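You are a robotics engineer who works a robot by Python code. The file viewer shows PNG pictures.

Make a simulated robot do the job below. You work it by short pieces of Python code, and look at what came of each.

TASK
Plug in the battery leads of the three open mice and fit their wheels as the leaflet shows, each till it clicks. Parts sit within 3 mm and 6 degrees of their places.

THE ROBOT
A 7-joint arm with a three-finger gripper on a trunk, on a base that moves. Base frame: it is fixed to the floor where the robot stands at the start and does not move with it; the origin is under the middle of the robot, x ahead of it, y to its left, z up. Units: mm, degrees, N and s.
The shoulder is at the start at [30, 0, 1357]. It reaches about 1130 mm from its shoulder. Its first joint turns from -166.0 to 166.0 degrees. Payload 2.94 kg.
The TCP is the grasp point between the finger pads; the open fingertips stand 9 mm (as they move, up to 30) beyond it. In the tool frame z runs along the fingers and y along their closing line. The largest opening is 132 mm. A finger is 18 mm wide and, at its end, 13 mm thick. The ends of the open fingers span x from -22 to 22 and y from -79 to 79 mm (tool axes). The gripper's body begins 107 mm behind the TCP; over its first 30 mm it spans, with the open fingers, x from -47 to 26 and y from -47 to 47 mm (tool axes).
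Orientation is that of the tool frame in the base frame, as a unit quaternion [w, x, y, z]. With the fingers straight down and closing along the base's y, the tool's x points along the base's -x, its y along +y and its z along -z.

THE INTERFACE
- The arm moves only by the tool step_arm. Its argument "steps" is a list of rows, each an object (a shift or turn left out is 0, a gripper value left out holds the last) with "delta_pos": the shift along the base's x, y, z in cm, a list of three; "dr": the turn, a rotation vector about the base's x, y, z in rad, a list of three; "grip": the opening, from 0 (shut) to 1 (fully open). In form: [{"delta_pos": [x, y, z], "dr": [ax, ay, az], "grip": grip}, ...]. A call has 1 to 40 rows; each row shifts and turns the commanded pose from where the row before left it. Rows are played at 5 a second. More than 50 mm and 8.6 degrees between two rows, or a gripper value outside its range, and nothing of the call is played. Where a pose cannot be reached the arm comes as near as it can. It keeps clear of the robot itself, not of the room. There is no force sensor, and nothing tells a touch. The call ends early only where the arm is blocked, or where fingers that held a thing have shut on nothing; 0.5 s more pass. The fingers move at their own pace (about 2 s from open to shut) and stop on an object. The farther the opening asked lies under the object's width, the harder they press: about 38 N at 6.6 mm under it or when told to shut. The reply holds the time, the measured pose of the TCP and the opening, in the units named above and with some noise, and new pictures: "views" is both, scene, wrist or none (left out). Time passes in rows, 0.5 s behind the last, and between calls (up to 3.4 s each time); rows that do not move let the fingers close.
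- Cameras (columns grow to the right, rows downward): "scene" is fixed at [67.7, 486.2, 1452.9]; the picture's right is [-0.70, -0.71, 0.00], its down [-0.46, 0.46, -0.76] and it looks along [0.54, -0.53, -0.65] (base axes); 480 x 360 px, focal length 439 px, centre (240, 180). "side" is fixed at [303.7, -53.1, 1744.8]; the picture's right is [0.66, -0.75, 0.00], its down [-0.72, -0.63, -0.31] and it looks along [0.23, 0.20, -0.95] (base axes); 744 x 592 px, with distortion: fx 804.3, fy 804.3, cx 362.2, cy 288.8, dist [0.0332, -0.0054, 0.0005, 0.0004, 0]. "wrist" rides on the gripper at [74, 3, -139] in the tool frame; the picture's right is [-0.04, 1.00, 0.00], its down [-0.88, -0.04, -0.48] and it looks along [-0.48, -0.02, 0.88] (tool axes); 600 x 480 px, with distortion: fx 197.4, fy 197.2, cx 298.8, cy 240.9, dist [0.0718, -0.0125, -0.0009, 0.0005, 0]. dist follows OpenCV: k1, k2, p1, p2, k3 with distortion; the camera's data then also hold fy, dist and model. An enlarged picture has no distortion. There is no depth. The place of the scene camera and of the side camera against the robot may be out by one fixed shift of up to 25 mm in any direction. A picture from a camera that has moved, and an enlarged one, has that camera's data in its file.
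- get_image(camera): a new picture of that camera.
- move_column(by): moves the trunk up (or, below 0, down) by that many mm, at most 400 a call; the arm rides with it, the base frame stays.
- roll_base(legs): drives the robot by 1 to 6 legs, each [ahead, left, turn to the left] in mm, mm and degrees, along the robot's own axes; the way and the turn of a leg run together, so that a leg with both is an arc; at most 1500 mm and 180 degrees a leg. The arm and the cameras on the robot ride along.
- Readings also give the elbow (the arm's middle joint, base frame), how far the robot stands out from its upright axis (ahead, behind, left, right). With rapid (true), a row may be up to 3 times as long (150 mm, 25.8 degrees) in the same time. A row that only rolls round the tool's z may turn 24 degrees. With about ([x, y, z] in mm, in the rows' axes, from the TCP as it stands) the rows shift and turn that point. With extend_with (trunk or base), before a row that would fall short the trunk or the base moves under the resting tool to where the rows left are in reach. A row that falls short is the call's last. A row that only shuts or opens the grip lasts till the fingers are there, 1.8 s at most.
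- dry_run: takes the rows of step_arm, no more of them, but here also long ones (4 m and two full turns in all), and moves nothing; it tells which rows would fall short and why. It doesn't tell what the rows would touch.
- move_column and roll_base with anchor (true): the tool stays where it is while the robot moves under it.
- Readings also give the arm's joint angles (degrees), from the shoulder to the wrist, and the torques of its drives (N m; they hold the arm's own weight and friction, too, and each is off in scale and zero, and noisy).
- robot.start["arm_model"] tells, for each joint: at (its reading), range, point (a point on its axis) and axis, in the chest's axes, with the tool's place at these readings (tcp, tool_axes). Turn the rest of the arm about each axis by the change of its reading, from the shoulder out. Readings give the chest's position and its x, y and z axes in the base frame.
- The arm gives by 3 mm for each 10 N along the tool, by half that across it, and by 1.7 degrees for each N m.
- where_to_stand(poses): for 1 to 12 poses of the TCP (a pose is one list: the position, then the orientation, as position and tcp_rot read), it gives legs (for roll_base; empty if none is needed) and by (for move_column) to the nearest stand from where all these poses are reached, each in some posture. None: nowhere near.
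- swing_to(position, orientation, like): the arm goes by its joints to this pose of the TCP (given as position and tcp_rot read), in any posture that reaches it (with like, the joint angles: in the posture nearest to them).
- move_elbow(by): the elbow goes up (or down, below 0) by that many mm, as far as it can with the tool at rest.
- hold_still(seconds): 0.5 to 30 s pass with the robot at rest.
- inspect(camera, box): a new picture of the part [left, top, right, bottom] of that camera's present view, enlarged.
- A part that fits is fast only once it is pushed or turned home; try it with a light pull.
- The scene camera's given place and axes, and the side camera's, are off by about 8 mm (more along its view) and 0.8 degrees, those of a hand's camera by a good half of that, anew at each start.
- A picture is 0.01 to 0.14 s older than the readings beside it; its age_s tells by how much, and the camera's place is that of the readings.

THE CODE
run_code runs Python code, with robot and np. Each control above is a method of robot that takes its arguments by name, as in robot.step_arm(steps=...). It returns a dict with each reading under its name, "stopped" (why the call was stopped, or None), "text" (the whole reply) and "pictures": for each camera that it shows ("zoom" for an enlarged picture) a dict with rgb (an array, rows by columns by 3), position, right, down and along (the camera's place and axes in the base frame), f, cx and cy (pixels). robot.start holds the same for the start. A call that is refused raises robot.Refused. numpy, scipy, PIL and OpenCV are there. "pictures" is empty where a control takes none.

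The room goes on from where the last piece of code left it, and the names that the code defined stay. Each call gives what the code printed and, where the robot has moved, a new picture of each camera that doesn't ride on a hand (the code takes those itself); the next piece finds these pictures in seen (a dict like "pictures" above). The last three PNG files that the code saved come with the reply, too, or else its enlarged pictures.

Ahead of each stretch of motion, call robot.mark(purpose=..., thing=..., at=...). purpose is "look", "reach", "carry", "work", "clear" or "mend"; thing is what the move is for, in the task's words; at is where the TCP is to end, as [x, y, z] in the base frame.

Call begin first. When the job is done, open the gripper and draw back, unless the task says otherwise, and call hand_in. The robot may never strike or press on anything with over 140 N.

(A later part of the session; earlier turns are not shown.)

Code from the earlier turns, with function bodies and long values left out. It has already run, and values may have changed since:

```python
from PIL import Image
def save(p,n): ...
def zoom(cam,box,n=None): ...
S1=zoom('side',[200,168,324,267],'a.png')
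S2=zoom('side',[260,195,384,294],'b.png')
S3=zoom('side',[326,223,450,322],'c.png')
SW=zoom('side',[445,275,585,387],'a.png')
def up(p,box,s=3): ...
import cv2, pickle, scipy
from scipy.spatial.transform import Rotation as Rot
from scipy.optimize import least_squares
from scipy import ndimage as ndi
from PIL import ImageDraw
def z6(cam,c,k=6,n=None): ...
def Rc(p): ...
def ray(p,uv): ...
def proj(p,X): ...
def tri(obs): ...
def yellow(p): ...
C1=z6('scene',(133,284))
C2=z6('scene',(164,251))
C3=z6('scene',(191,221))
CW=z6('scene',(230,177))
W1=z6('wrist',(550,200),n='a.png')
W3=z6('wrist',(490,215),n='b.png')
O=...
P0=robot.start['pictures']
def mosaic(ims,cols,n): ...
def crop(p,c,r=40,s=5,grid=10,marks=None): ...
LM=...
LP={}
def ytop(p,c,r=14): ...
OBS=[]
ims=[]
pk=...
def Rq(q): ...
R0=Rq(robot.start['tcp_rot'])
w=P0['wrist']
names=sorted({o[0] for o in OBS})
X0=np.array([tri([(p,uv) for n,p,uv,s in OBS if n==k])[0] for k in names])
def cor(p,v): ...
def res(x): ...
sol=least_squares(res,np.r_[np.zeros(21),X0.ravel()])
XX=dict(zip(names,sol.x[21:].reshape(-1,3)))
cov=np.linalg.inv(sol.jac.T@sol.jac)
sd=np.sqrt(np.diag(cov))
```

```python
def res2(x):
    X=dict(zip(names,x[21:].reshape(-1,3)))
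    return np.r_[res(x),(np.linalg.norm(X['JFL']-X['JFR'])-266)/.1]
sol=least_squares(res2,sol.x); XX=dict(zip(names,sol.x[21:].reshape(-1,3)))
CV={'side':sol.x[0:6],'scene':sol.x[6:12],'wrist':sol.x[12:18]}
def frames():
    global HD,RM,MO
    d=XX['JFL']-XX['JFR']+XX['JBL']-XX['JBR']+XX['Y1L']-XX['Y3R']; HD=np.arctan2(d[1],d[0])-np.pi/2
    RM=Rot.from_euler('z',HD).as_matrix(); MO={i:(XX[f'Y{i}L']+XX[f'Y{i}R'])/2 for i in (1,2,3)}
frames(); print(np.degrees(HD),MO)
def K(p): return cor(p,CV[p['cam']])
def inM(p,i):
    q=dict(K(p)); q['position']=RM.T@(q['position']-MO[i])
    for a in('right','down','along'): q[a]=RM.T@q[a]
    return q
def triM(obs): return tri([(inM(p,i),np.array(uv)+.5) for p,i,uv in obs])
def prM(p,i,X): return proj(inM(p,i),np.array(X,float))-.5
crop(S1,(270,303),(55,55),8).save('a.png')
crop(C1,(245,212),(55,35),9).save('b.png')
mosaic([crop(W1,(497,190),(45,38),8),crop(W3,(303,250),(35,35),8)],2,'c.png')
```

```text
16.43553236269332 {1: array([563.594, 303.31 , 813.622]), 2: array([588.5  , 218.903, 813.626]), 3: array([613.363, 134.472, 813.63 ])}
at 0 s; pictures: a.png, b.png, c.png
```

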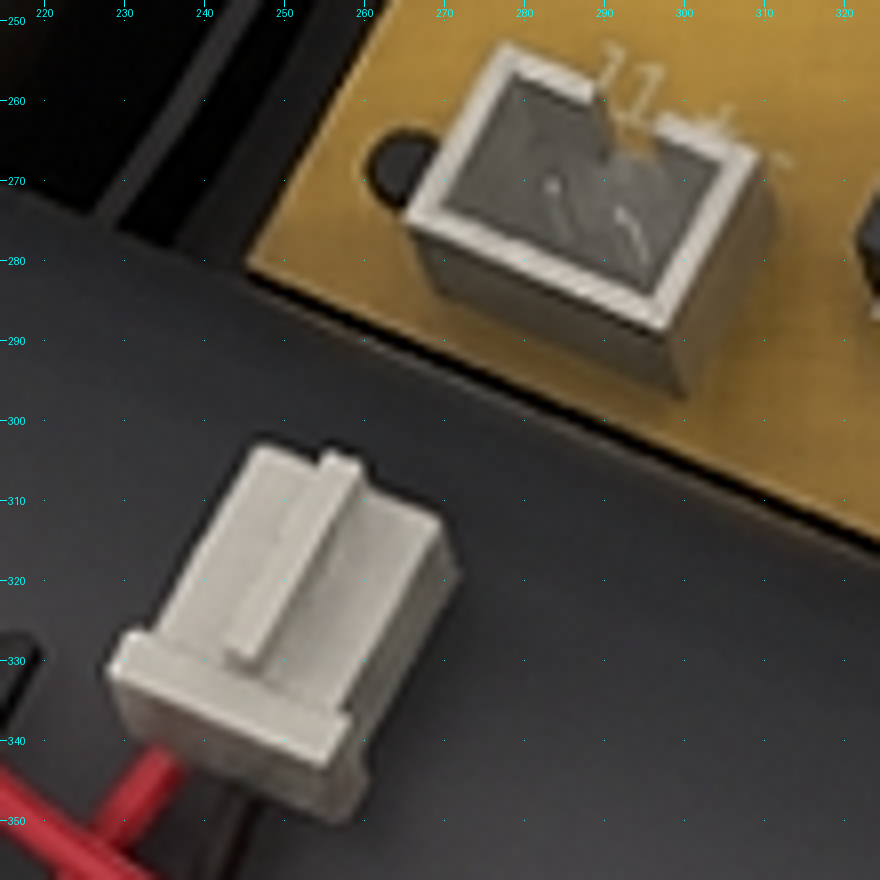

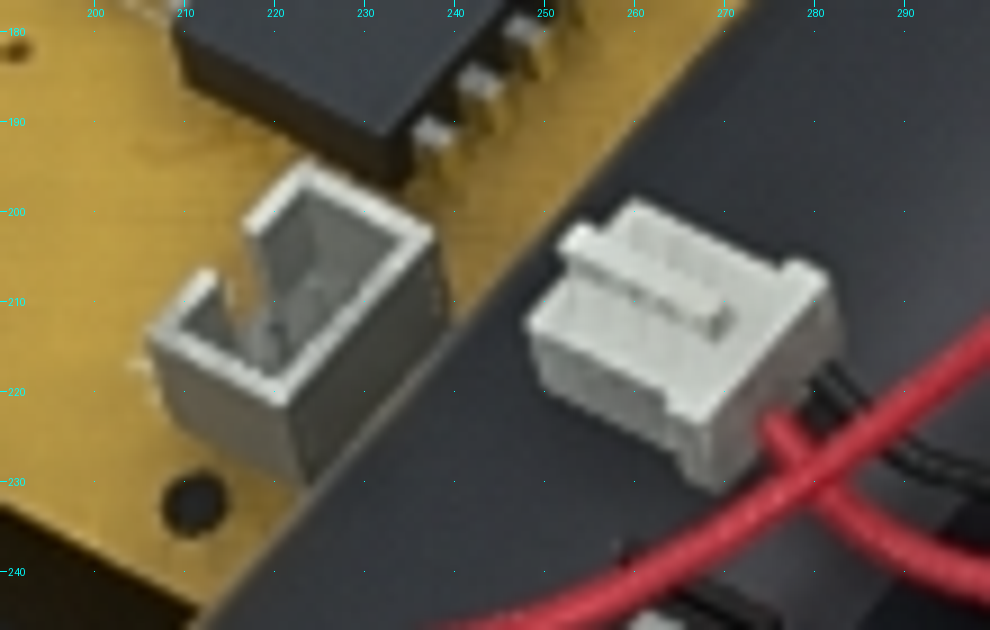

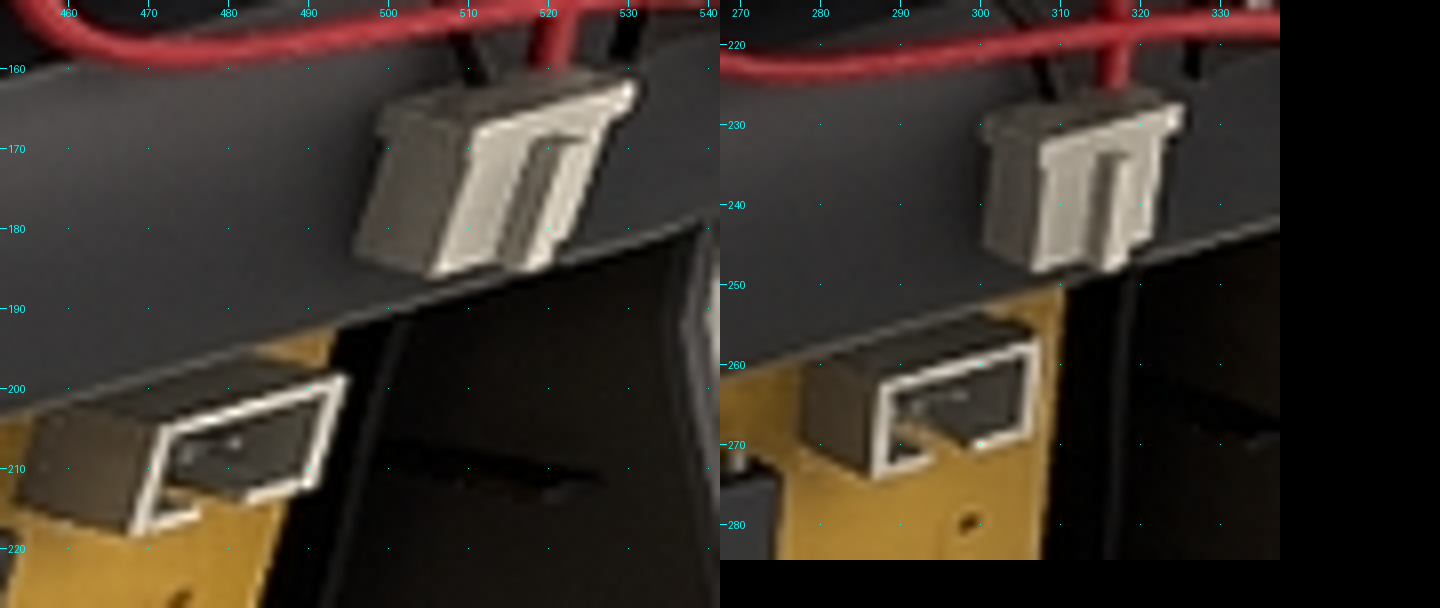

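```python
F={'sock FL':[(S1,1,(277.3,252.6)),(C1,1,(205.7,213.4)),(W1,1,(490.8,212.6)),(W3,3,(306.4,269.2))],
'sock FR':[(S1,1,(309.6,266.4)),(C1,1,(223.3,194)),(W1,1,(467.5,218.6)),(W3,3,(286.2,274.5))],
'sock BL':[(S1,1,(264.8,275)),(C1,1,(220.8,221.7)),(W1,1,(495,198.2)),(W3,3,(307.5,256.7))],
'sock BR':[(S1,1,(297.5,289.2)),(C1,1,(237.8,202)),(W1,1,(471.3,204.7)),(W3,3,(287,262.3))],
'sock BR bottom':[(S1,1,(300,297.3)),(W1,1,(456,202))],
'sock BL bottom':[(S1,1,(269,284)),(C1,1,(223.5,230.8))],
'plug nose top L':[(S1,1,(246.8,302.8)),(C1,1,(247.8,212.3))],
'plug nose top R':[(S1,1,(269.8,312.3)),(C1,1,(260,198.4)),(W1,1,(505,186.3))],
'plug nose bot R':[(S1,1,(272,319.3)),(W1,1,(495.5,183))],
'fl back top L':[(S1,1,(227.7,331.5)),(C1,1,(267.3,223.7)),(W1,1,(531.3,161.5))],
'fl back top R':[(S1,1,(255.3,343.2)),(C1,1,(281.8,207.2)),(W1,1,(510.8,167.3))],
'fl front top L':[(S1,1,(230.6,326)),(C1,1,(263.5,221.5))],
'fl back bot R':[(S1,1,(257.7,350.7)),(W1,1,(499.3,165))],
'fl back bot L':[(S1,1,(231,339)),(C1,1,(268.8,231.5))],
'rib top front R':[(S1,1,(260,305.5)),(C1,1,(253.8,201)),(W1,1,(516.3,185.5))],
'pcb BL':[(S1,1,(245.2,280.3)),(W3,3,(310.7,250))],
}
for k,o in F.items(): print(k,*triM(o))
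mosaic([crop(S1,(352,140),(40,50),7),crop(S1,(447,185),(40,50),7)],2,'a.png')
crop(C1,(160,140),(65,60),7).save('b.png')
mosaic([crop(W1,(435,300),(75,40),7),crop(W3,(265,340),(75,40),7)],1,'c.png')
```

```text
sock FL [-39.691  15.686  -3.05 ] [0.03, 0.01, 0.03, 0.07]
sock FR [-39.79    8.13   -3.035] [0.1, 0.05, 0.11, 0.02]
sock BL [-45.296  15.766  -3.143] [0.04, 0.05, 0.11, 0.08]
sock BR [-45.278   8.178  -3.172] [0.01, 0.15, 0.13, 0.06]
sock BR bottom [-44.954   8.457  -8.284] [0.07, 0.07]
sock BL bottom [-45.156  15.58   -7.796] [0.04, 0.04]
plug nose top L [-55.016  13.607   5.341] [0.05, 0.05]
plug nose top R [-54.964   8.279   5.21 ] [0.1, 0.1, 0.13]
plug nose bot R [-55.25    8.322   1.996] [0.15, 0.15]
fl back top L [-62.494  14.128   5.645] [0.05, 0.1, 0.15]
fl back top R [-62.467   7.793   5.617] [0.08, 0.07, 0.14]
fl front top L [-61.128  14.11    5.819] [0.04, 0.04]
fl back bot R [-62.573   7.725   2.11 ] [0.0, 0.0]
fl back bot L [-62.309  14.055   1.786] [0.14, 0.14]
rib top front R [-54.857  10.444   6.534] [0.03, 0.14, 0.14]
pcb BL [-46.448  19.516  -6.223] [0.71, 0.71]
at 0 s; pictures: a.png, b.png, c.png
```

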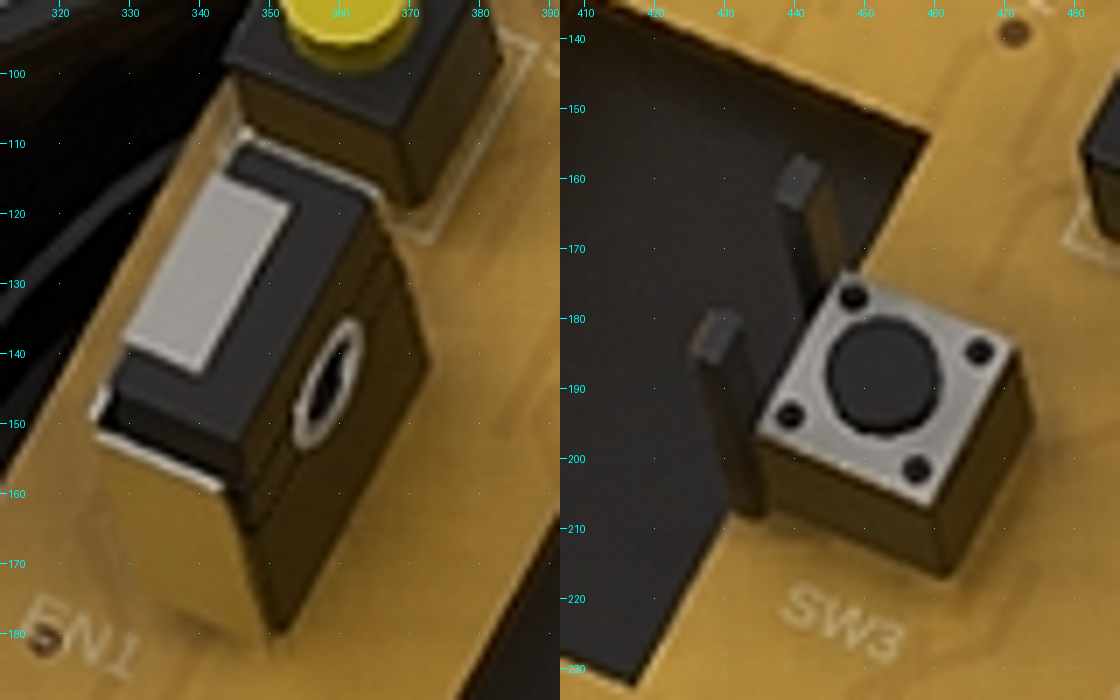

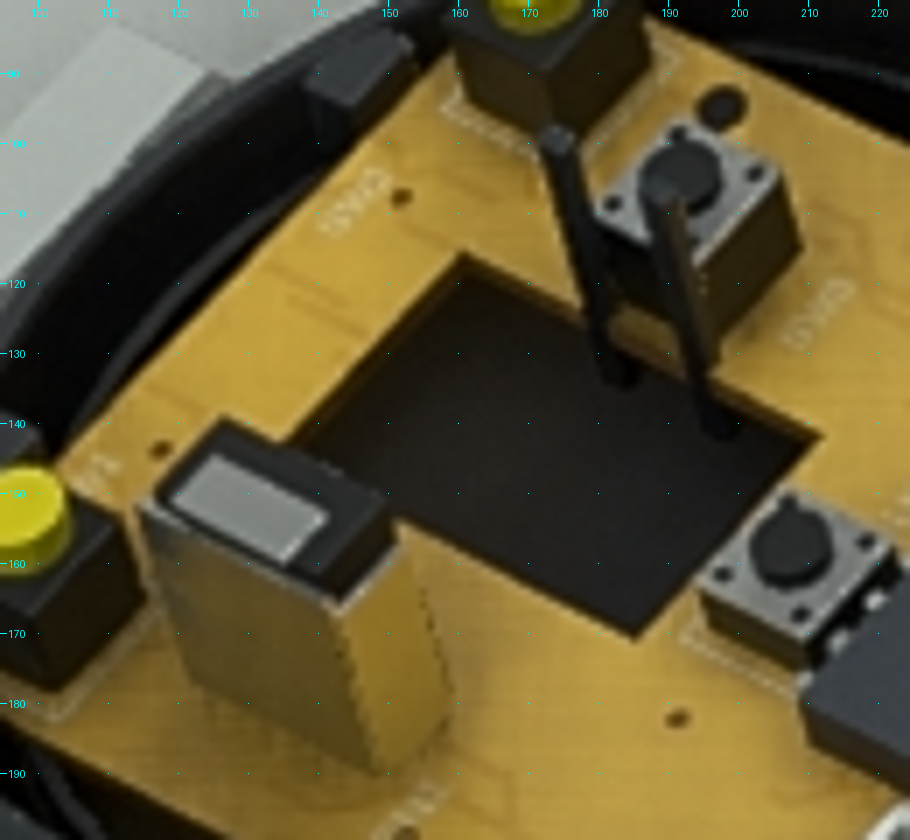

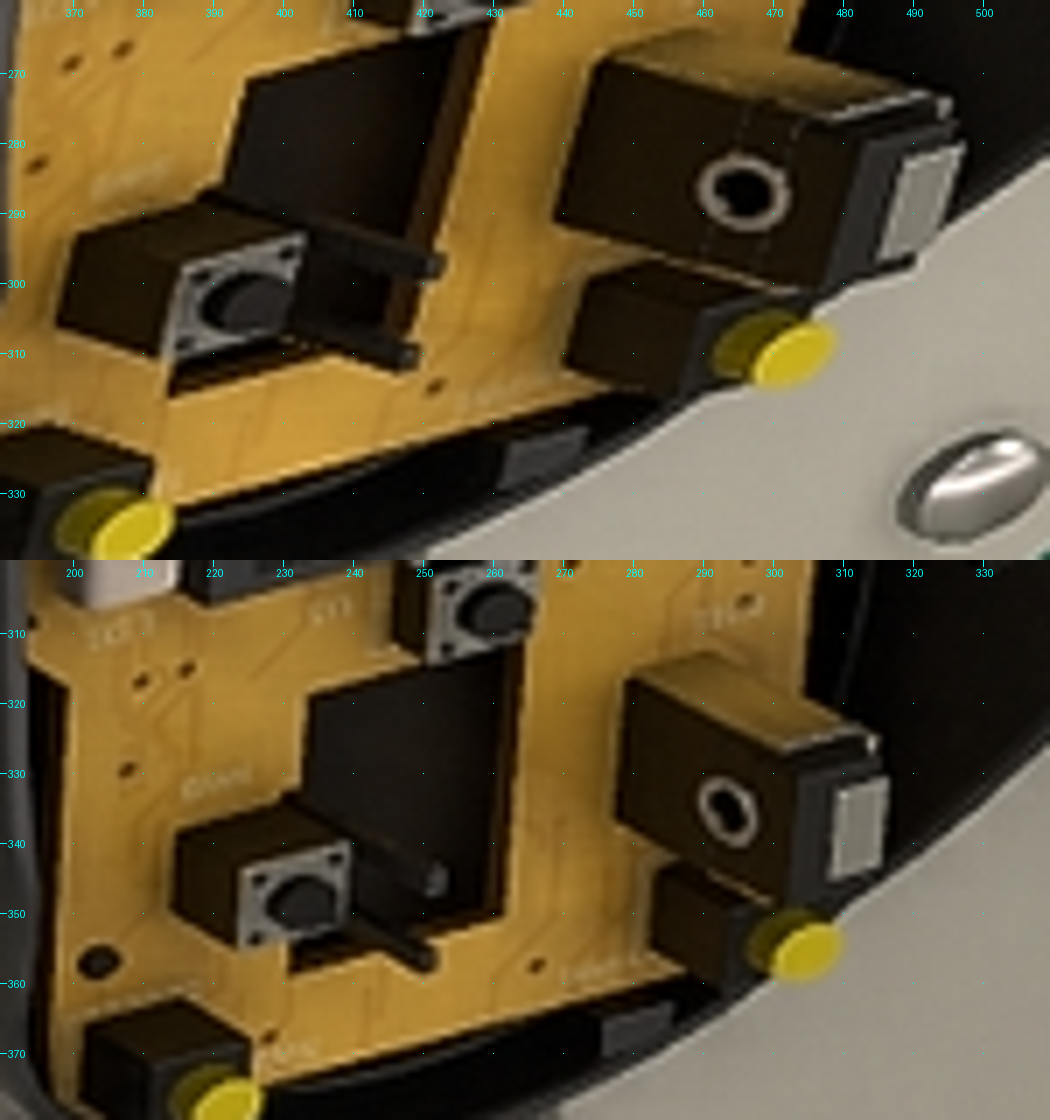

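```python
F2={'hole':[(S1,1,(358.3,144.5)),(W1,1,(465.7,287)),(W3,3,(293.4,335.3))],
'enc top BR':[(S1,1,(345.5,152.7)),(C1,1,(149.7,150.3)),(W1,1,(483,279.7)),(W3,3,(303.7,329.8))],
'enc top FR':[(S1,1,(364.5,117.5)),(C1,1,(126.3,138.8)),(W1,1,(476.8,301.8)),(W3,3,(302,348.5))],
'enc bot BR':[(S1,1,(351.5,180.8)),(W1,1,(445,267.3)),(W3,3,(278.8,316))],
'enc bot FR':[(S1,1,(373.3,142)),(W1,1,(438.3,290.8)),(W3,3,(277.3,337))],
'post F':[(S1,1,(440.5,160.3)),(C1,1,(174.2,99.7)),(W1,1,(418,310)),(W3,3,(251,356.3))],
'post B':[(S1,1,(429,182.5)),(C1,1,(189.3,108)),(W1,1,(421.7,297.3)),(W3,3,(251.8,345))],
'SW3':[(S1,1,(452.5,187.5)),(C1,1,(191.3,104.3)),(W1,1,(396,302.7)),(W3,3,(233.3,348.7))],
'cut FR':[(S1,1,(459.5,153.7)),(C1,1,(160.5,115.5)),(W1,1,(383.3,316.3)),(W3,3,(230.7,358.5))],
'cut BR':[(S1,1,(417.3,233)),(C1,1,(212,141.5)),(W1,1,(394.7,270.7)),(W3,3,(233.6,318.7))],
'cut BL':[(S1,1,(367.5,211)),(C1,1,(185.5,171))],
'cut FL':[(S1,1,(408.5,132.5)),(W3,3,(261.5,350.3))],
'SWc':[(S1,1,(373,232)),(C1,1,(207.3,156.8)),(W3,3,(261,307))],
'wall peak L':[(S1,1,(250,130)),(W1,1,(547,250))],
'wall peak R':[(S1,1,(535,183)),(C1,1,(260,60))],
'term L':[(S1,1,(191,301)),(C1,1,(236,250)),(W1,1,(556,158))],
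'term R':[(S1,1,(388,399)),(C1,1,(350,134))],
'IC top FL':[(S1,1,(339,242)),(C1,1,(208.5,176.5))],
'IC top BL':[(S1,1,(321,277)),(C1,1,(232,192))],
}
for k,o in F2.items(): print(k,*triM(o))
SWs=[z6('side',c) for c in [(481,312),(517,328),(554,343)]]
mosaic([crop(p,(372,296),(70,70),5) for p in SWs],2,'a.png')
mosaic([crop(CW,c,(45,42),7) for c in [(187,228),(250,158),(310,92)]],2,'b.png')
```

```text
hole [-12.025  10.404   0.394] [0.01, 0.06, 0.06]
enc top BR [-16.57   10.568   4.901] [0.14, 0.24, 0.18, 0.2]
enc top FR [-7.634 10.615  4.871] [0.02, 0.01, 0.14, 0.15]
enc bot BR [-17.129  10.607  -7.946] [0.09, 0.16, 0.08]
enc bot FR [-7.289 10.352 -7.611] [0.0, 0.19, 0.19]
post F [-9.404 -7.69   3.263] [0.24, 0.1, 0.23, 0.06]
post B [-14.905  -7.676   3.167] [0.27, 0.22, 0.09, 0.04]
SW3 [-12.    -11.281  -1.333] [0.04, 0.15, 0.18, 0.06]
cut FR [-2.124 -7.131 -8.028] [0.16, 0.01, 0.1, 0.07]
cut BR [-21.856  -7.199  -8.001] [0.09, 0.13, 0.11, 0.08]
cut BL [-21.628   4.568  -8.365] [0.02, 0.02]
cut FL [-2.239  4.724 -7.816] [0.09, 0.09]
SWc [-27.032  -0.058  -3.599] [0.06, 0.13, 0.08]
wall peak L [-20.262  31.755   3.263] [0.79, 0.79]
wall peak R [-13.502 -30.899   3.573] [7.66, 7.66]
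term L [-59.435  24.509   3.883] [0.41, 0.19, 0.5]
term R [-62.281 -22.291   4.57 ] [0.57, 0.57]
IC top FL [-32.034   5.273  -3.313] [0.12, 0.12]
IC top BL [-40.334   5.472  -4.803] [0.08, 0.08]
at 0 s; pictures: a.png, b.png
```

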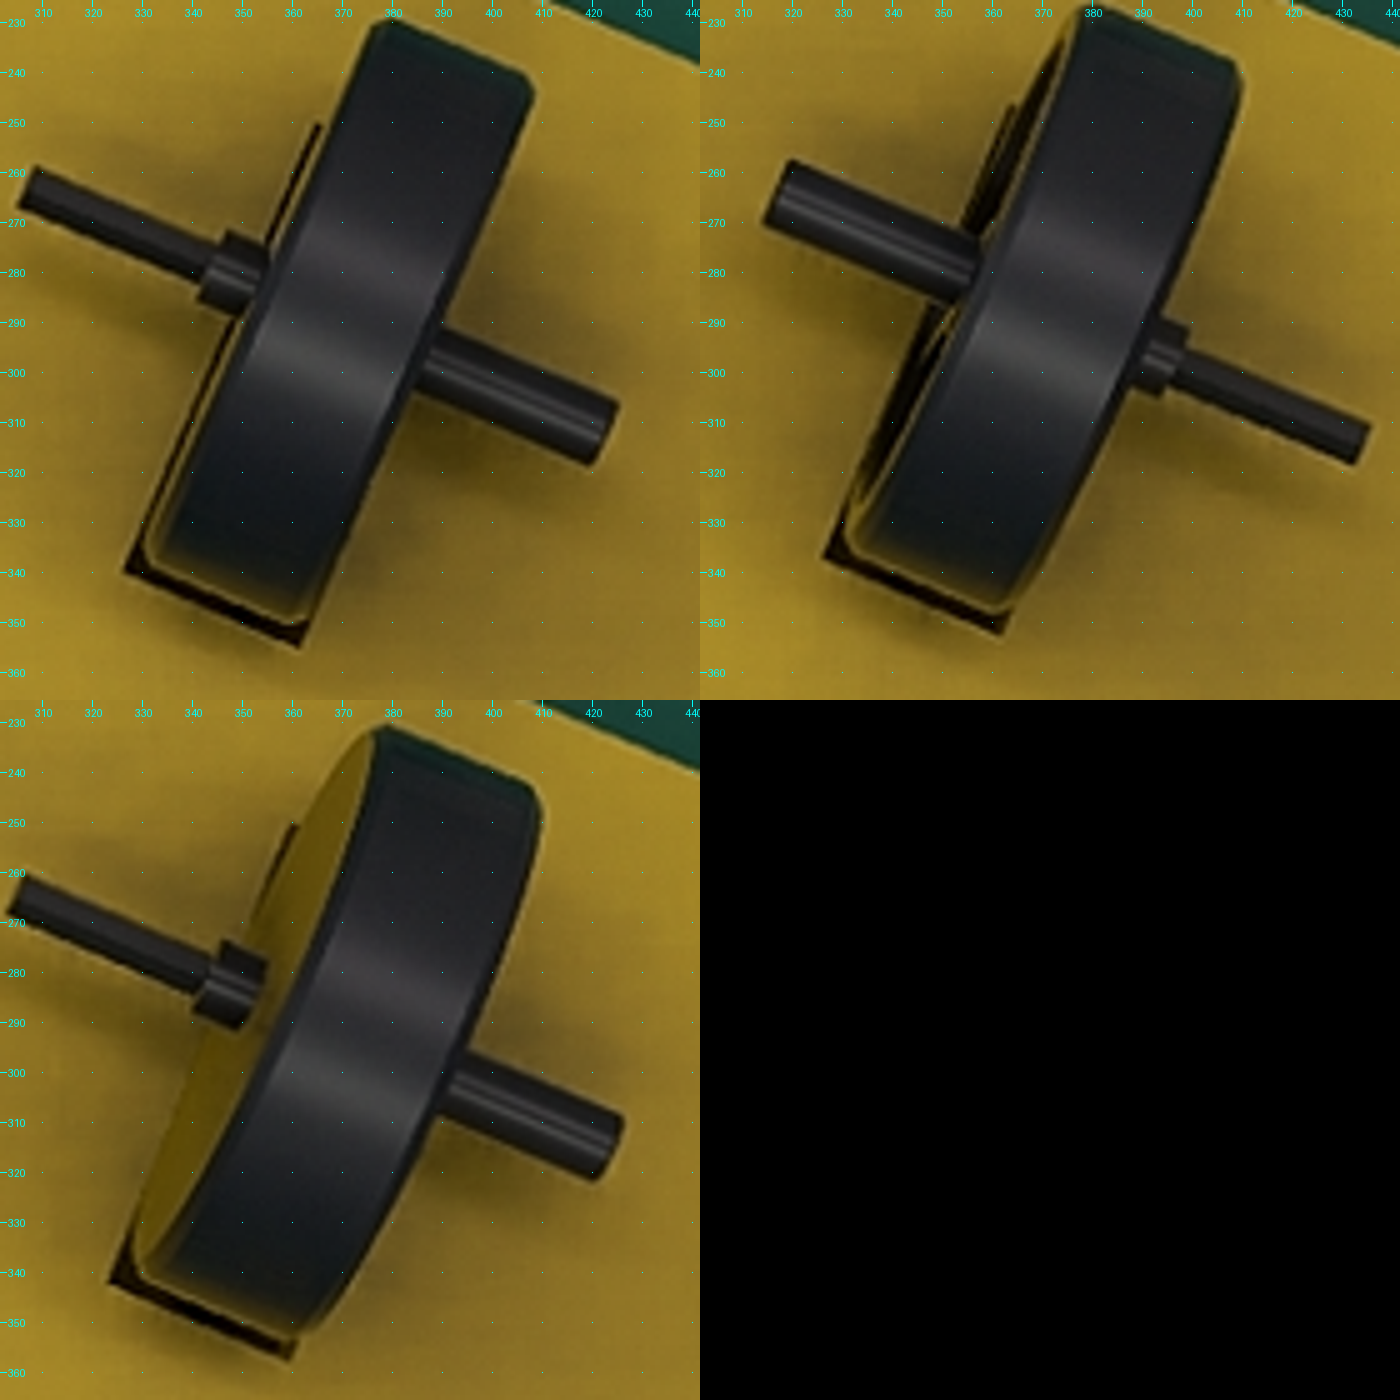

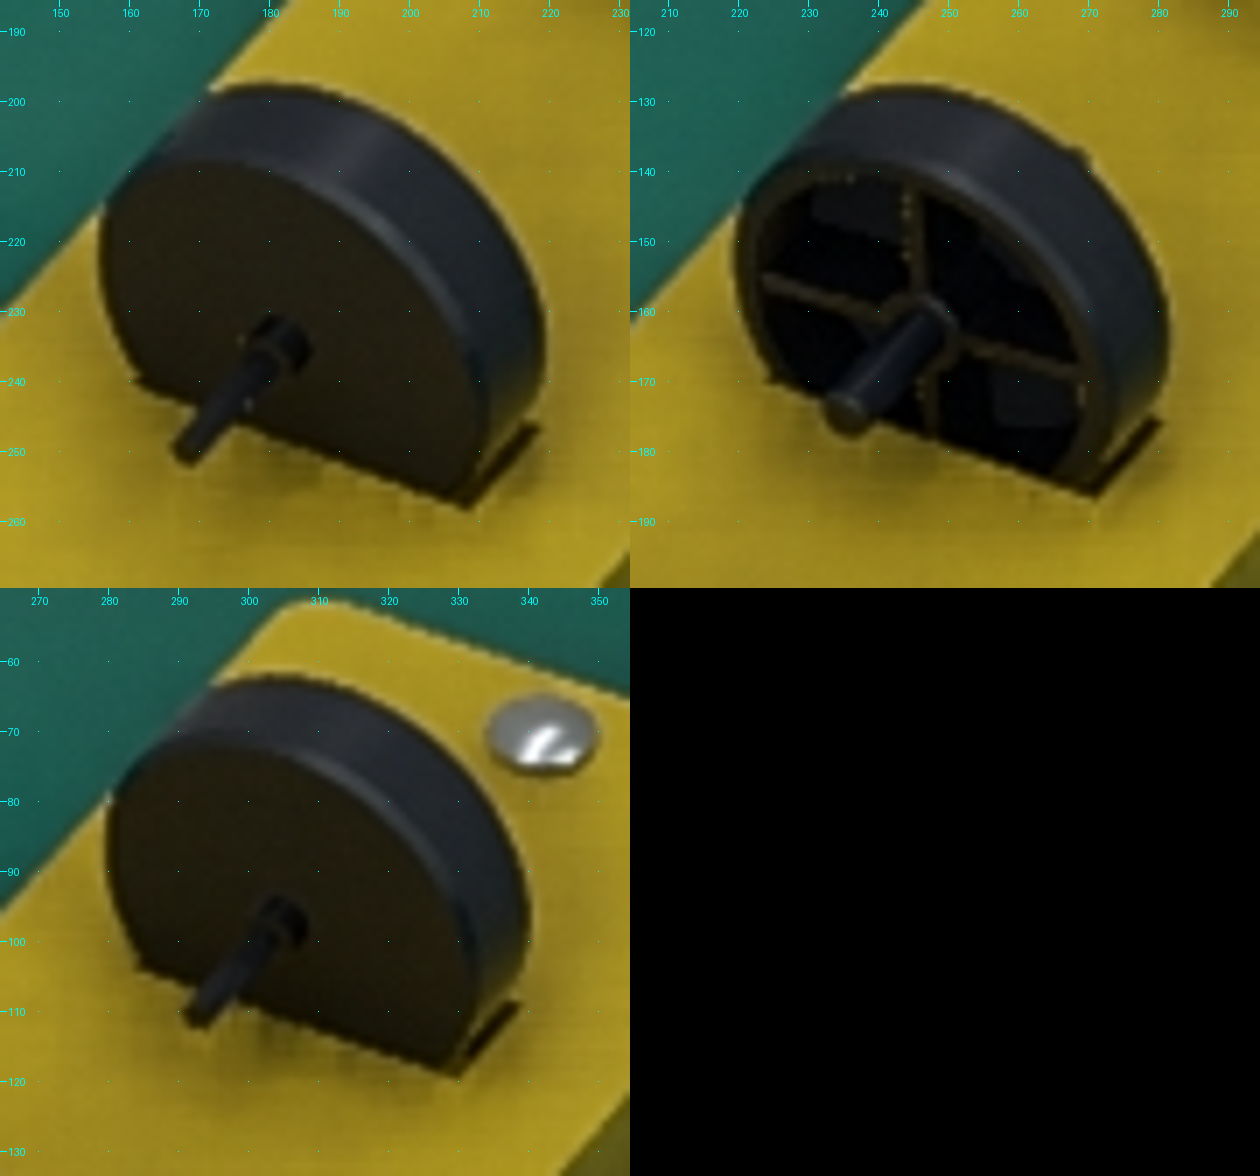

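```python
def onM(p,i,uv,ax,val):
    q=inM(p,i); d=ray(q,np.array(uv)+.5); return q['position']+d*(val-q['position'][ax])/d[ax]
for k,o in {'w1 thin':[(SWs[0],3,(306.7,262.8)),(CW,3,(168.2,249.8))],'w2 thick':[(SWs[1],3,(317.3,263.8)),(CW,3,(235.5,174.8))],'w3 thin':[(SWs[2],3,(305.3,264.3)),(CW,3,(292.7,110.5))],
 'w1 collar':[(SWs[0],3,(343.8,278.4)),(CW,3,(180,237.5))],
 'slot1 BL':[(SWs[0],3,(326,339.7)),(CW,3,(208.3,258.7))],'slot1 BR':[(SWs[0],3,(361.6,355.3)),(CW,3,(218.7,246.4))]}.items(): print(k,*triM(o))
zc=triM([(SWs[0],3,(306.7,262.8)),(CW,3,(168.2,249.8))])[0][2]
for k,(j,uv) in {'w1 thin':(0,(306.7,262.8)),'thin a':(0,(308.6,258.6)),'thin b':(0,(304.8,267)),'collar a':(0,(347,271.4)),'collar b':(0,(340.7,285.3)),'w1 thick a':(0,(425.6,306)),'w1 thick b':(0,(420,319)),'faceL':(0,(353,282.5)),'faceR':(0,(386.5,297)),'front':(0,(393,234.5)),'back':(0,(346,346)),
 'w2 thick':(1,(317.3,263.8)),'w2 thin':(1,(433.8,314.4)),'w3 thin':(2,(305.3,264.3)),'w3 thick':(2,(423.3,315.3))}.items(): print(k,onM(SWs[j],3,uv,2,zc))
P0['side']['cam']='side';P0['scene']['cam']='scene';P0['wrist']['cam']='wrist'
for k,o in {'leafBL':[(299,132),(76,262)],'leafBR':[(607,259),(200,145)],'leafTR':[(737,34),(138,31)],'table corner R':[(559,451),(297,170)]}.items(): print(k,*triM([(P0['side'],1,o[0]),(P0['scene'],1,o[1])]))
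# fingers in tool frame
def inT(p,pos,R):
    q=dict(p); q['position']=R.T@(p['position']-pos)
    for a in('right','down','along'): q[a]=R.T@p[a]
    return q
FR=z6('wrist',(400,235),n='a.png'); FL=z6('wrist',(205,250),n='b.png')
crop(W1,(460,190),(115,65),5).save('c.png')
```

```text
w1 thin [ -39.335 -107.507   -4.86 ] [0.05, 0.05]
w2 thick [ -39.333 -155.679   -4.838] [0.04, 0.04]
w3 thin [ -39.25  -199.681   -4.955] [0.04, 0.04]
w1 collar [ -39.325 -115.523   -5.061] [0.08, 0.08]
slot1 BL [ -50.273 -117.149  -11.969] [0.06, 0.06]
slot1 BR [ -50.214 -124.847  -12.023] [0.14, 0.14]
w1 thin [ -39.382 -107.519   -4.86 ]
thin a [ -38.41  -107.533   -4.86 ]
thin b [ -40.353 -107.506   -4.86 ]
collar a [ -37.686 -115.531   -4.86 ]
collar b [ -40.899 -115.476   -4.86 ]
w1 thick a [ -37.832 -132.51    -4.86 ]
w1 thick b [ -40.806 -132.496   -4.86 ]
faceL [ -39.334 -117.493   -4.86 ]
faceR [ -39.347 -124.712   -4.86 ]
front [ -26.681 -121.018   -4.86 ]
back [ -52.139 -121.177   -4.86 ]
w2 thick [ -39.289 -155.671   -4.86 ]
w2 thin [ -39.367 -180.477   -4.86 ]
w3 thin [ -39.326 -199.681   -4.86 ]
w3 thick [ -39.357 -224.473   -4.86 ]
leafBL [ 91.968   7.794 -18.128] [0.41, 0.41]
leafBR [  93.088 -415.137  -19.794] [0.34, 0.34]
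leafTR [ 242.846 -416.115  242.865] [2.67, 2.67]
table corner R [-154.744 -443.16   -20.866] [3.19, 3.19]
at 0 s; pictures: a.png, b.png, c.png
```

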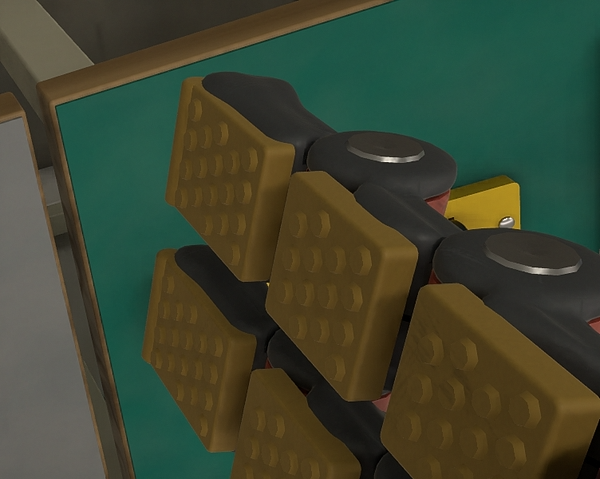

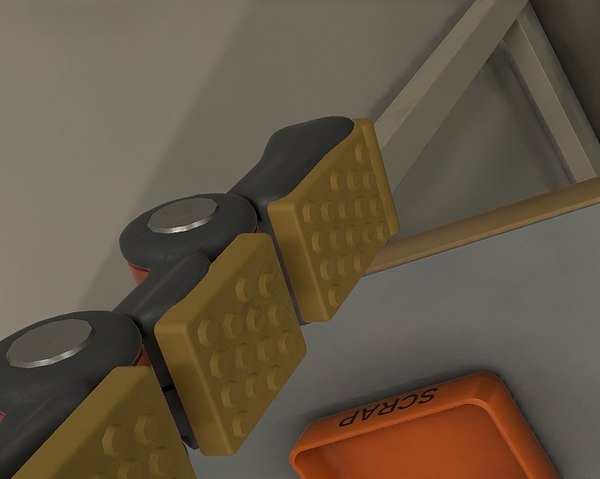

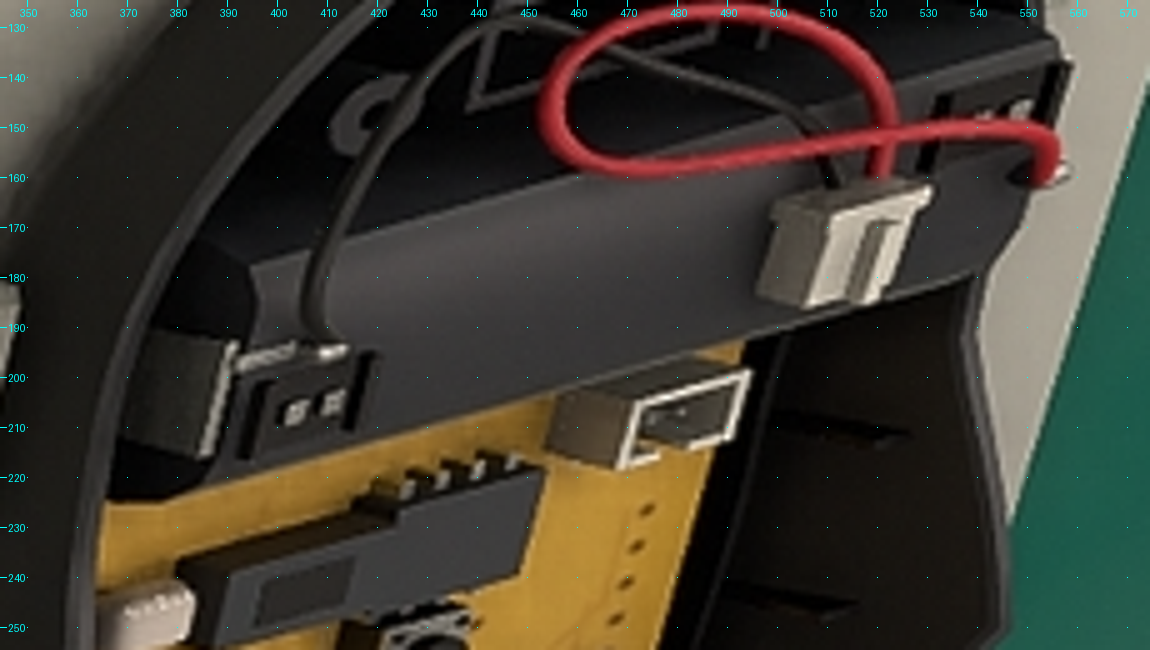

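```python
def onT(p,pos,R,uv,ax,val):
    q=inT(p,pos,R); d=ray(q,np.array(uv)+.5); return q['position']+d*(val-q['position'][ax])/d[ax]
p0=np.array(robot.start['position'])
for uv in [(184,79),(166,197),(159,251),(143,355)]: print('F',onT(FR,p0,R0,uv,2,9),onT(FR,p0,R0,uv,1,66))
for uv in [(372,121),(398,229)]: print('T',onT(FL,p0,R0,uv,2,9),onT(FL,p0,R0,uv,1,-66))
for uv in [(265,146),(240,279),(233,337),(211,452)]: print('F base',onT(FR,p0,R0,uv,1,66))
for uv in [(295,203),(329,320)]: print('T base',onT(FL,p0,R0,uv,1,-66))
RD=np.diag([-1.,1,-1])
def Rtool(pitch=0,yaw=0,roll=0):
    # pitch>0: fingers point toward the mouse's nose
    return RM@Rot.from_euler('x',roll,degrees=True).as_matrix()@Rot.from_euler('y',-pitch,degrees=True).as_matrix()@Rot.from_euler('z',yaw,degrees=True).as_matrix()@RD
def qof(R):
    x,y,z,w=Rot.from_matrix(R).as_quat(); return [w,x,y,z]
def B(i,m): return MO[i]+RM@np.array(m,float)
poses=[list(B(1,(-60,11,20)))+qof(Rtool(25)),list(B(1,(-30,11,20)))+qof(Rtool(-35)),list(B(3,(-60,11,20)))+qof(Rtool(25)),list(B(3,(-30,11,20)))+qof(Rtool(-35)),list(B(3,(-39,-213,20)))+qof(Rtool(0)),list(B(3,(-39,-167,20)))+qof(Rtool(0,180))]
poses=[[float(v) for v in p] for p in poses]
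print(robot.where_to_stand(poses=poses)['text'])
for i,pt in [(1,0),(1,45),(1,-35),(1,-45),(3,45),(3,-35)]:
    d=(B(i,(-45,11,25))-p0)/10; dr=Rot.from_matrix(Rtool(pt)@R0.T).as_rotvec()
    r=robot.dry_run(steps=[{'delta_pos':d.tolist(),'dr':dr.tolist()}]); print(i,pt,r['text'])
print(r.keys())
```

```text
F [19.604 63.178  9.   ] [17.044 66.    16.007]
F [ 2.747 63.222  9.   ] [-0.557 66.    15.892]
F [-5.573 63.417  9.   ] [-8.996 66.    15.388]
F [-22.783  63.451   9.   ] [-26.892  66.     15.3  ]
T [  6.176 -65.064   9.   ] [  5.259 -66.     11.011]
T [-11.103 -65.349   9.   ] [-11.901 -66.     10.393]
F base [ 18.075  66.    -10.312]
F base [  0.573  66.    -10.539]
F base [ -7.108  66.    -11.65 ]
F base [-24.82   66.    -11.831]
T base [  6.422 -66.    -14.382]
T base [-10.415 -66.    -14.744]
legs: [[150.0, 0.0, 0.0]]
by: 0.0
1 0 every row is in reach
1 45 would fall short: row 1 (row 1: joint 3, 5 at its end (1 is at the shoulder); short by 244.0 mm and 18.0 degrees; another posture of the arm reaches the last pose; with extend_with the robot looks for a place from which the rows are in reach)
1 -35 every row is in reach
1 -45 every row is in reach
3 45 would fall short: row 1 (row 1: joint 3, 5, 7 at its end (1 is at the shoulder); short by 63.0 mm and 6.0 degrees; another posture of the arm reaches the last pose; with extend_with the robot looks for a place from which the rows are in reach)
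3 -35 every row is in reach
dict_keys(['stopped', 'text', 'every row is in reach', 'pictures'])
at 0 s; pictures: scene, side
```

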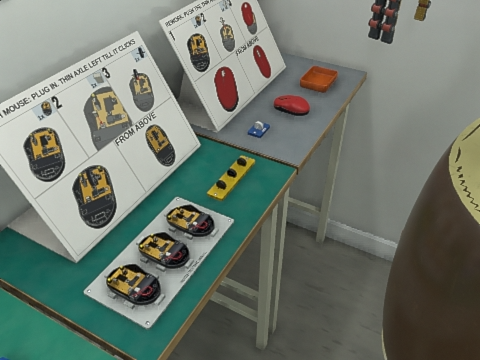

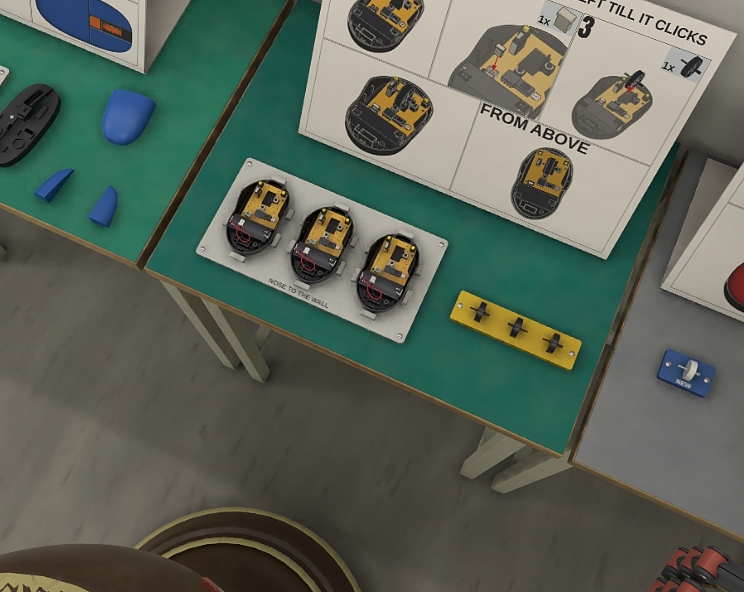

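```python
CAM_T=R0.T@(P0['wrist']['position']-p0); CAM_R=Rc(P0['wrist'])@R0   # nominal
class St: pass
S=St(); S.pos=p0.copy(); S.R=R0.copy(); S.log=[]; S.last=robot.start
def show(r):
    S.last=r; S.log.append({k:v for k,v in r.items() if k not in('pictures','text')})
    print('t',r['t'],'stop',r['stopped'],'pos',r['position'],'err',(np.array(r['position'])-S.pos).round(2),'rot err',np.degrees(Rot.from_matrix(Rq(r['tcp_rot'])@S.R.T).as_rotvec()).round(2),'w',r['width'],'\n  q',r['joint angles'],'tau',r['joint torques'],'chest',r['chest position'])
def rows_to(pa,Ra,pb,Rb,n=None,grip=None,pt=(0,0,0),v=35,w=6,ease=True):
    pt=np.array(pt,float); a=pa+Ra@pt; b=pb+Rb@pt; rv=Rot.from_matrix(Rb@Ra.T).as_rotvec()
    if n is None: n=int(max(1,np.ceil(1.5*np.linalg.norm(b-a)/v),np.ceil(1.5*np.degrees(np.linalg.norm(rv))/w)))
    rows=[];pp=pa;s0=0
    for k in range(1,n+1):
        s=k/n
        if ease: s=s*s*(3-2*s)
        R=Rot.from_rotvec(rv*s).as_matrix()@Ra; p=a+(b-a)*s-R@pt
        row={'delta_pos':((p-pp)/10).tolist(),'dr':(rv*(s-s0)).tolist()}
        if grip is not None: row['grip']=grip/132
        rows.append(row); pp=p;s0=s
    return rows
def path(wps,dry=False):
    rows=[];p,R=S.pos,S.R
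    for wp in wps:
        wp=dict(wp); pb=np.array(wp.pop('p',p),float); Rb=wp.pop('R',R)
        rows+=rows_to(p,R,pb,Rb,**wp); p,R=pb,Rb
    if dry: print(len(rows),robot.dry_run(steps=rows)['text']); return
    r=robot.step_arm(steps=rows); S.pos,S.R=p.copy(),R.copy(); show(r); return r
tg=B(1,(-92,11,85))
robot.mark(purpose='reach',thing='battery lead of the left mouse',at=B(1,(-70,11,14)).tolist())
r=robot.move_column(by=-320,anchor=True); show(r)
S.pos=np.array(r['position']); 
path([dict(p=tg,R=Rtool(17),grip=14,v=45)],dry=True)
```

```text
t 6.2 stop None pos [434.9, -310.4, 1130.0] err [0.4 0.4 0.6] rot err [0. 0. 0.] w 132.1 
  q [37.7, 0.5, 13.7, 91.2, 0.1, 74.6, -37.7] tau [1.66, -14.35, -18.12, -12.81, 0.4, -0.21, 0.16] chest [3.5, -1.6, 1040.3]
22 every row is in reach
at 6 s; pictures: scene, side
```

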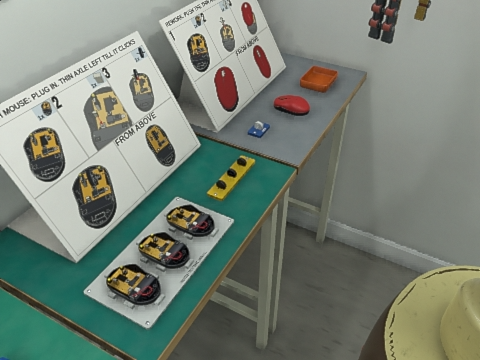

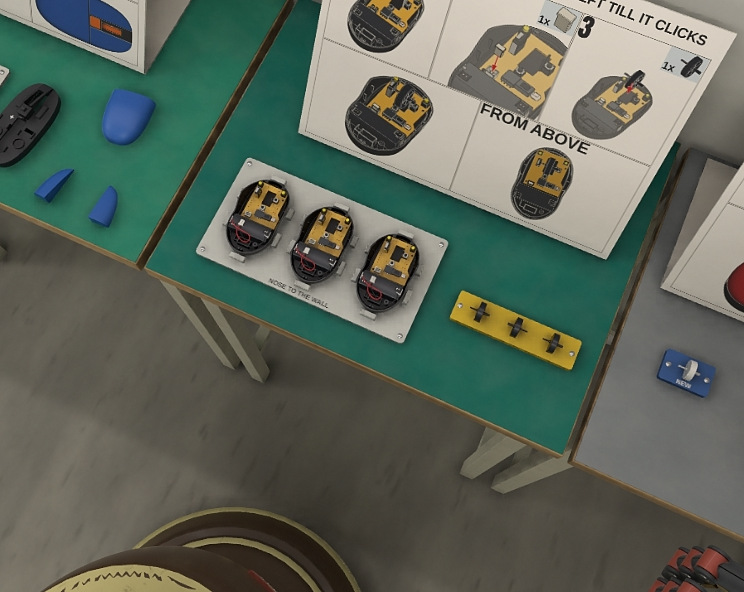

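```python
r=path([dict(p=tg,R=Rtool(17),grip=12.5,v=45)])
WF=robot.get_image(camera='wrist')['pictures']['wrist']; WF['cam']='wrist'; save(WF,'a.png')
zoom('wrist',[250,190,350,270],'b.png')
```

```text
t 11.7 stop None pos [471.0, 291.0, 900.8] err [-1.24  3.17  2.18] rot err [-0.09 -0.09 -0.18] w 12.1 
  q [-36.2, -2.5, 32.9, 107.1, -12.8, 26.8, 30.5] tau [1.57, -14.99, -18.74, -10.27, 0.23, -1.09, 0.12] chest [3.0, 1.9, 1039.9]
at 12 s; pictures: scene, side, a.png, b.png
```

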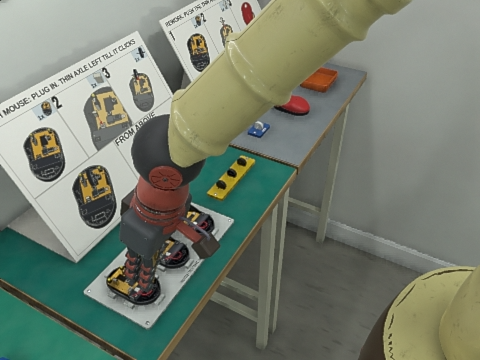

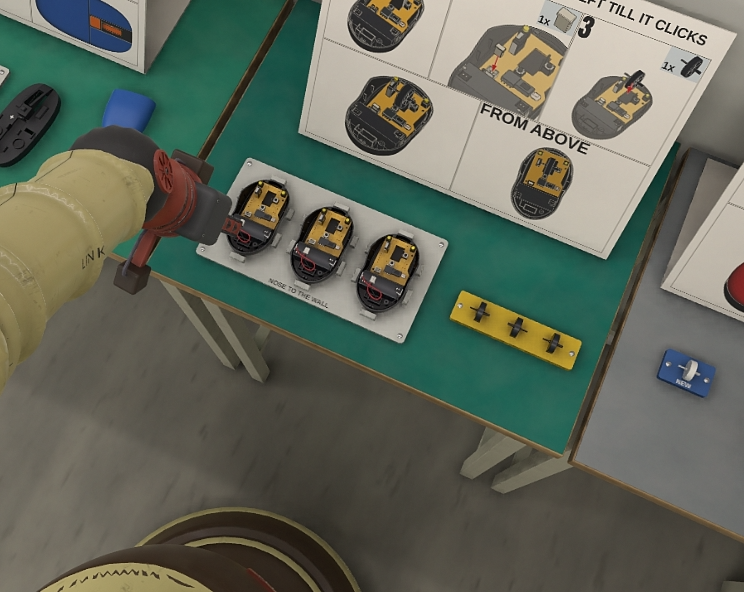

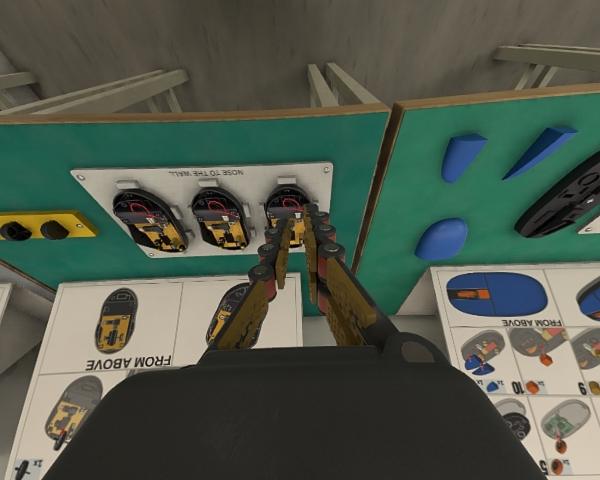

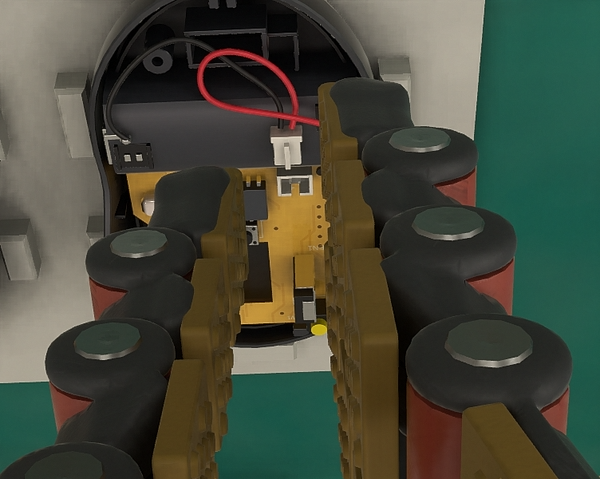

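```python
def toolpose(p):
    R=Rc(p).T@CAM_R; return p['position']-R@CAM_T,R
def now():
    p=robot.get_image(camera='wrist')['pictures']['wrist']; p['cam']='wrist'
    pos,R=toolpose(p); print('tool',pos,'err',pos-S.pos,np.degrees(Rot.from_matrix(R@S.R.T).as_rotvec())); return p
print(toolpose(WF)[0]); WF=now()
A_sc=z6('scene',(140,275),n='a.png'); A_sd=z6('side',(240,228),n='b.png')
A_w={'m1':z6('wrist',(295,215)),'m2':z6('wrist',(220,220)),'m3':z6('wrist',(150,225)),'JBR':z6('wrist',(80,178)),'JBL':z6('wrist',(325,170)),'RL':z6('wrist',(60,228)),'tip':z6('wrist',(300,230))}
mosaic([Image.fromarray(A_w[k]['rgb']) for k in ['m1','m2','m3','JBR','JBL','RL']],2,'c.png')
```

```text
[471.18  290.201 900.932]
tool [471.18  290.201 900.932] err [-1.061  2.37   2.309] [ 0.004 -0.001 -0.088]
at 12 s; pictures: a.png, b.png, c.png
```

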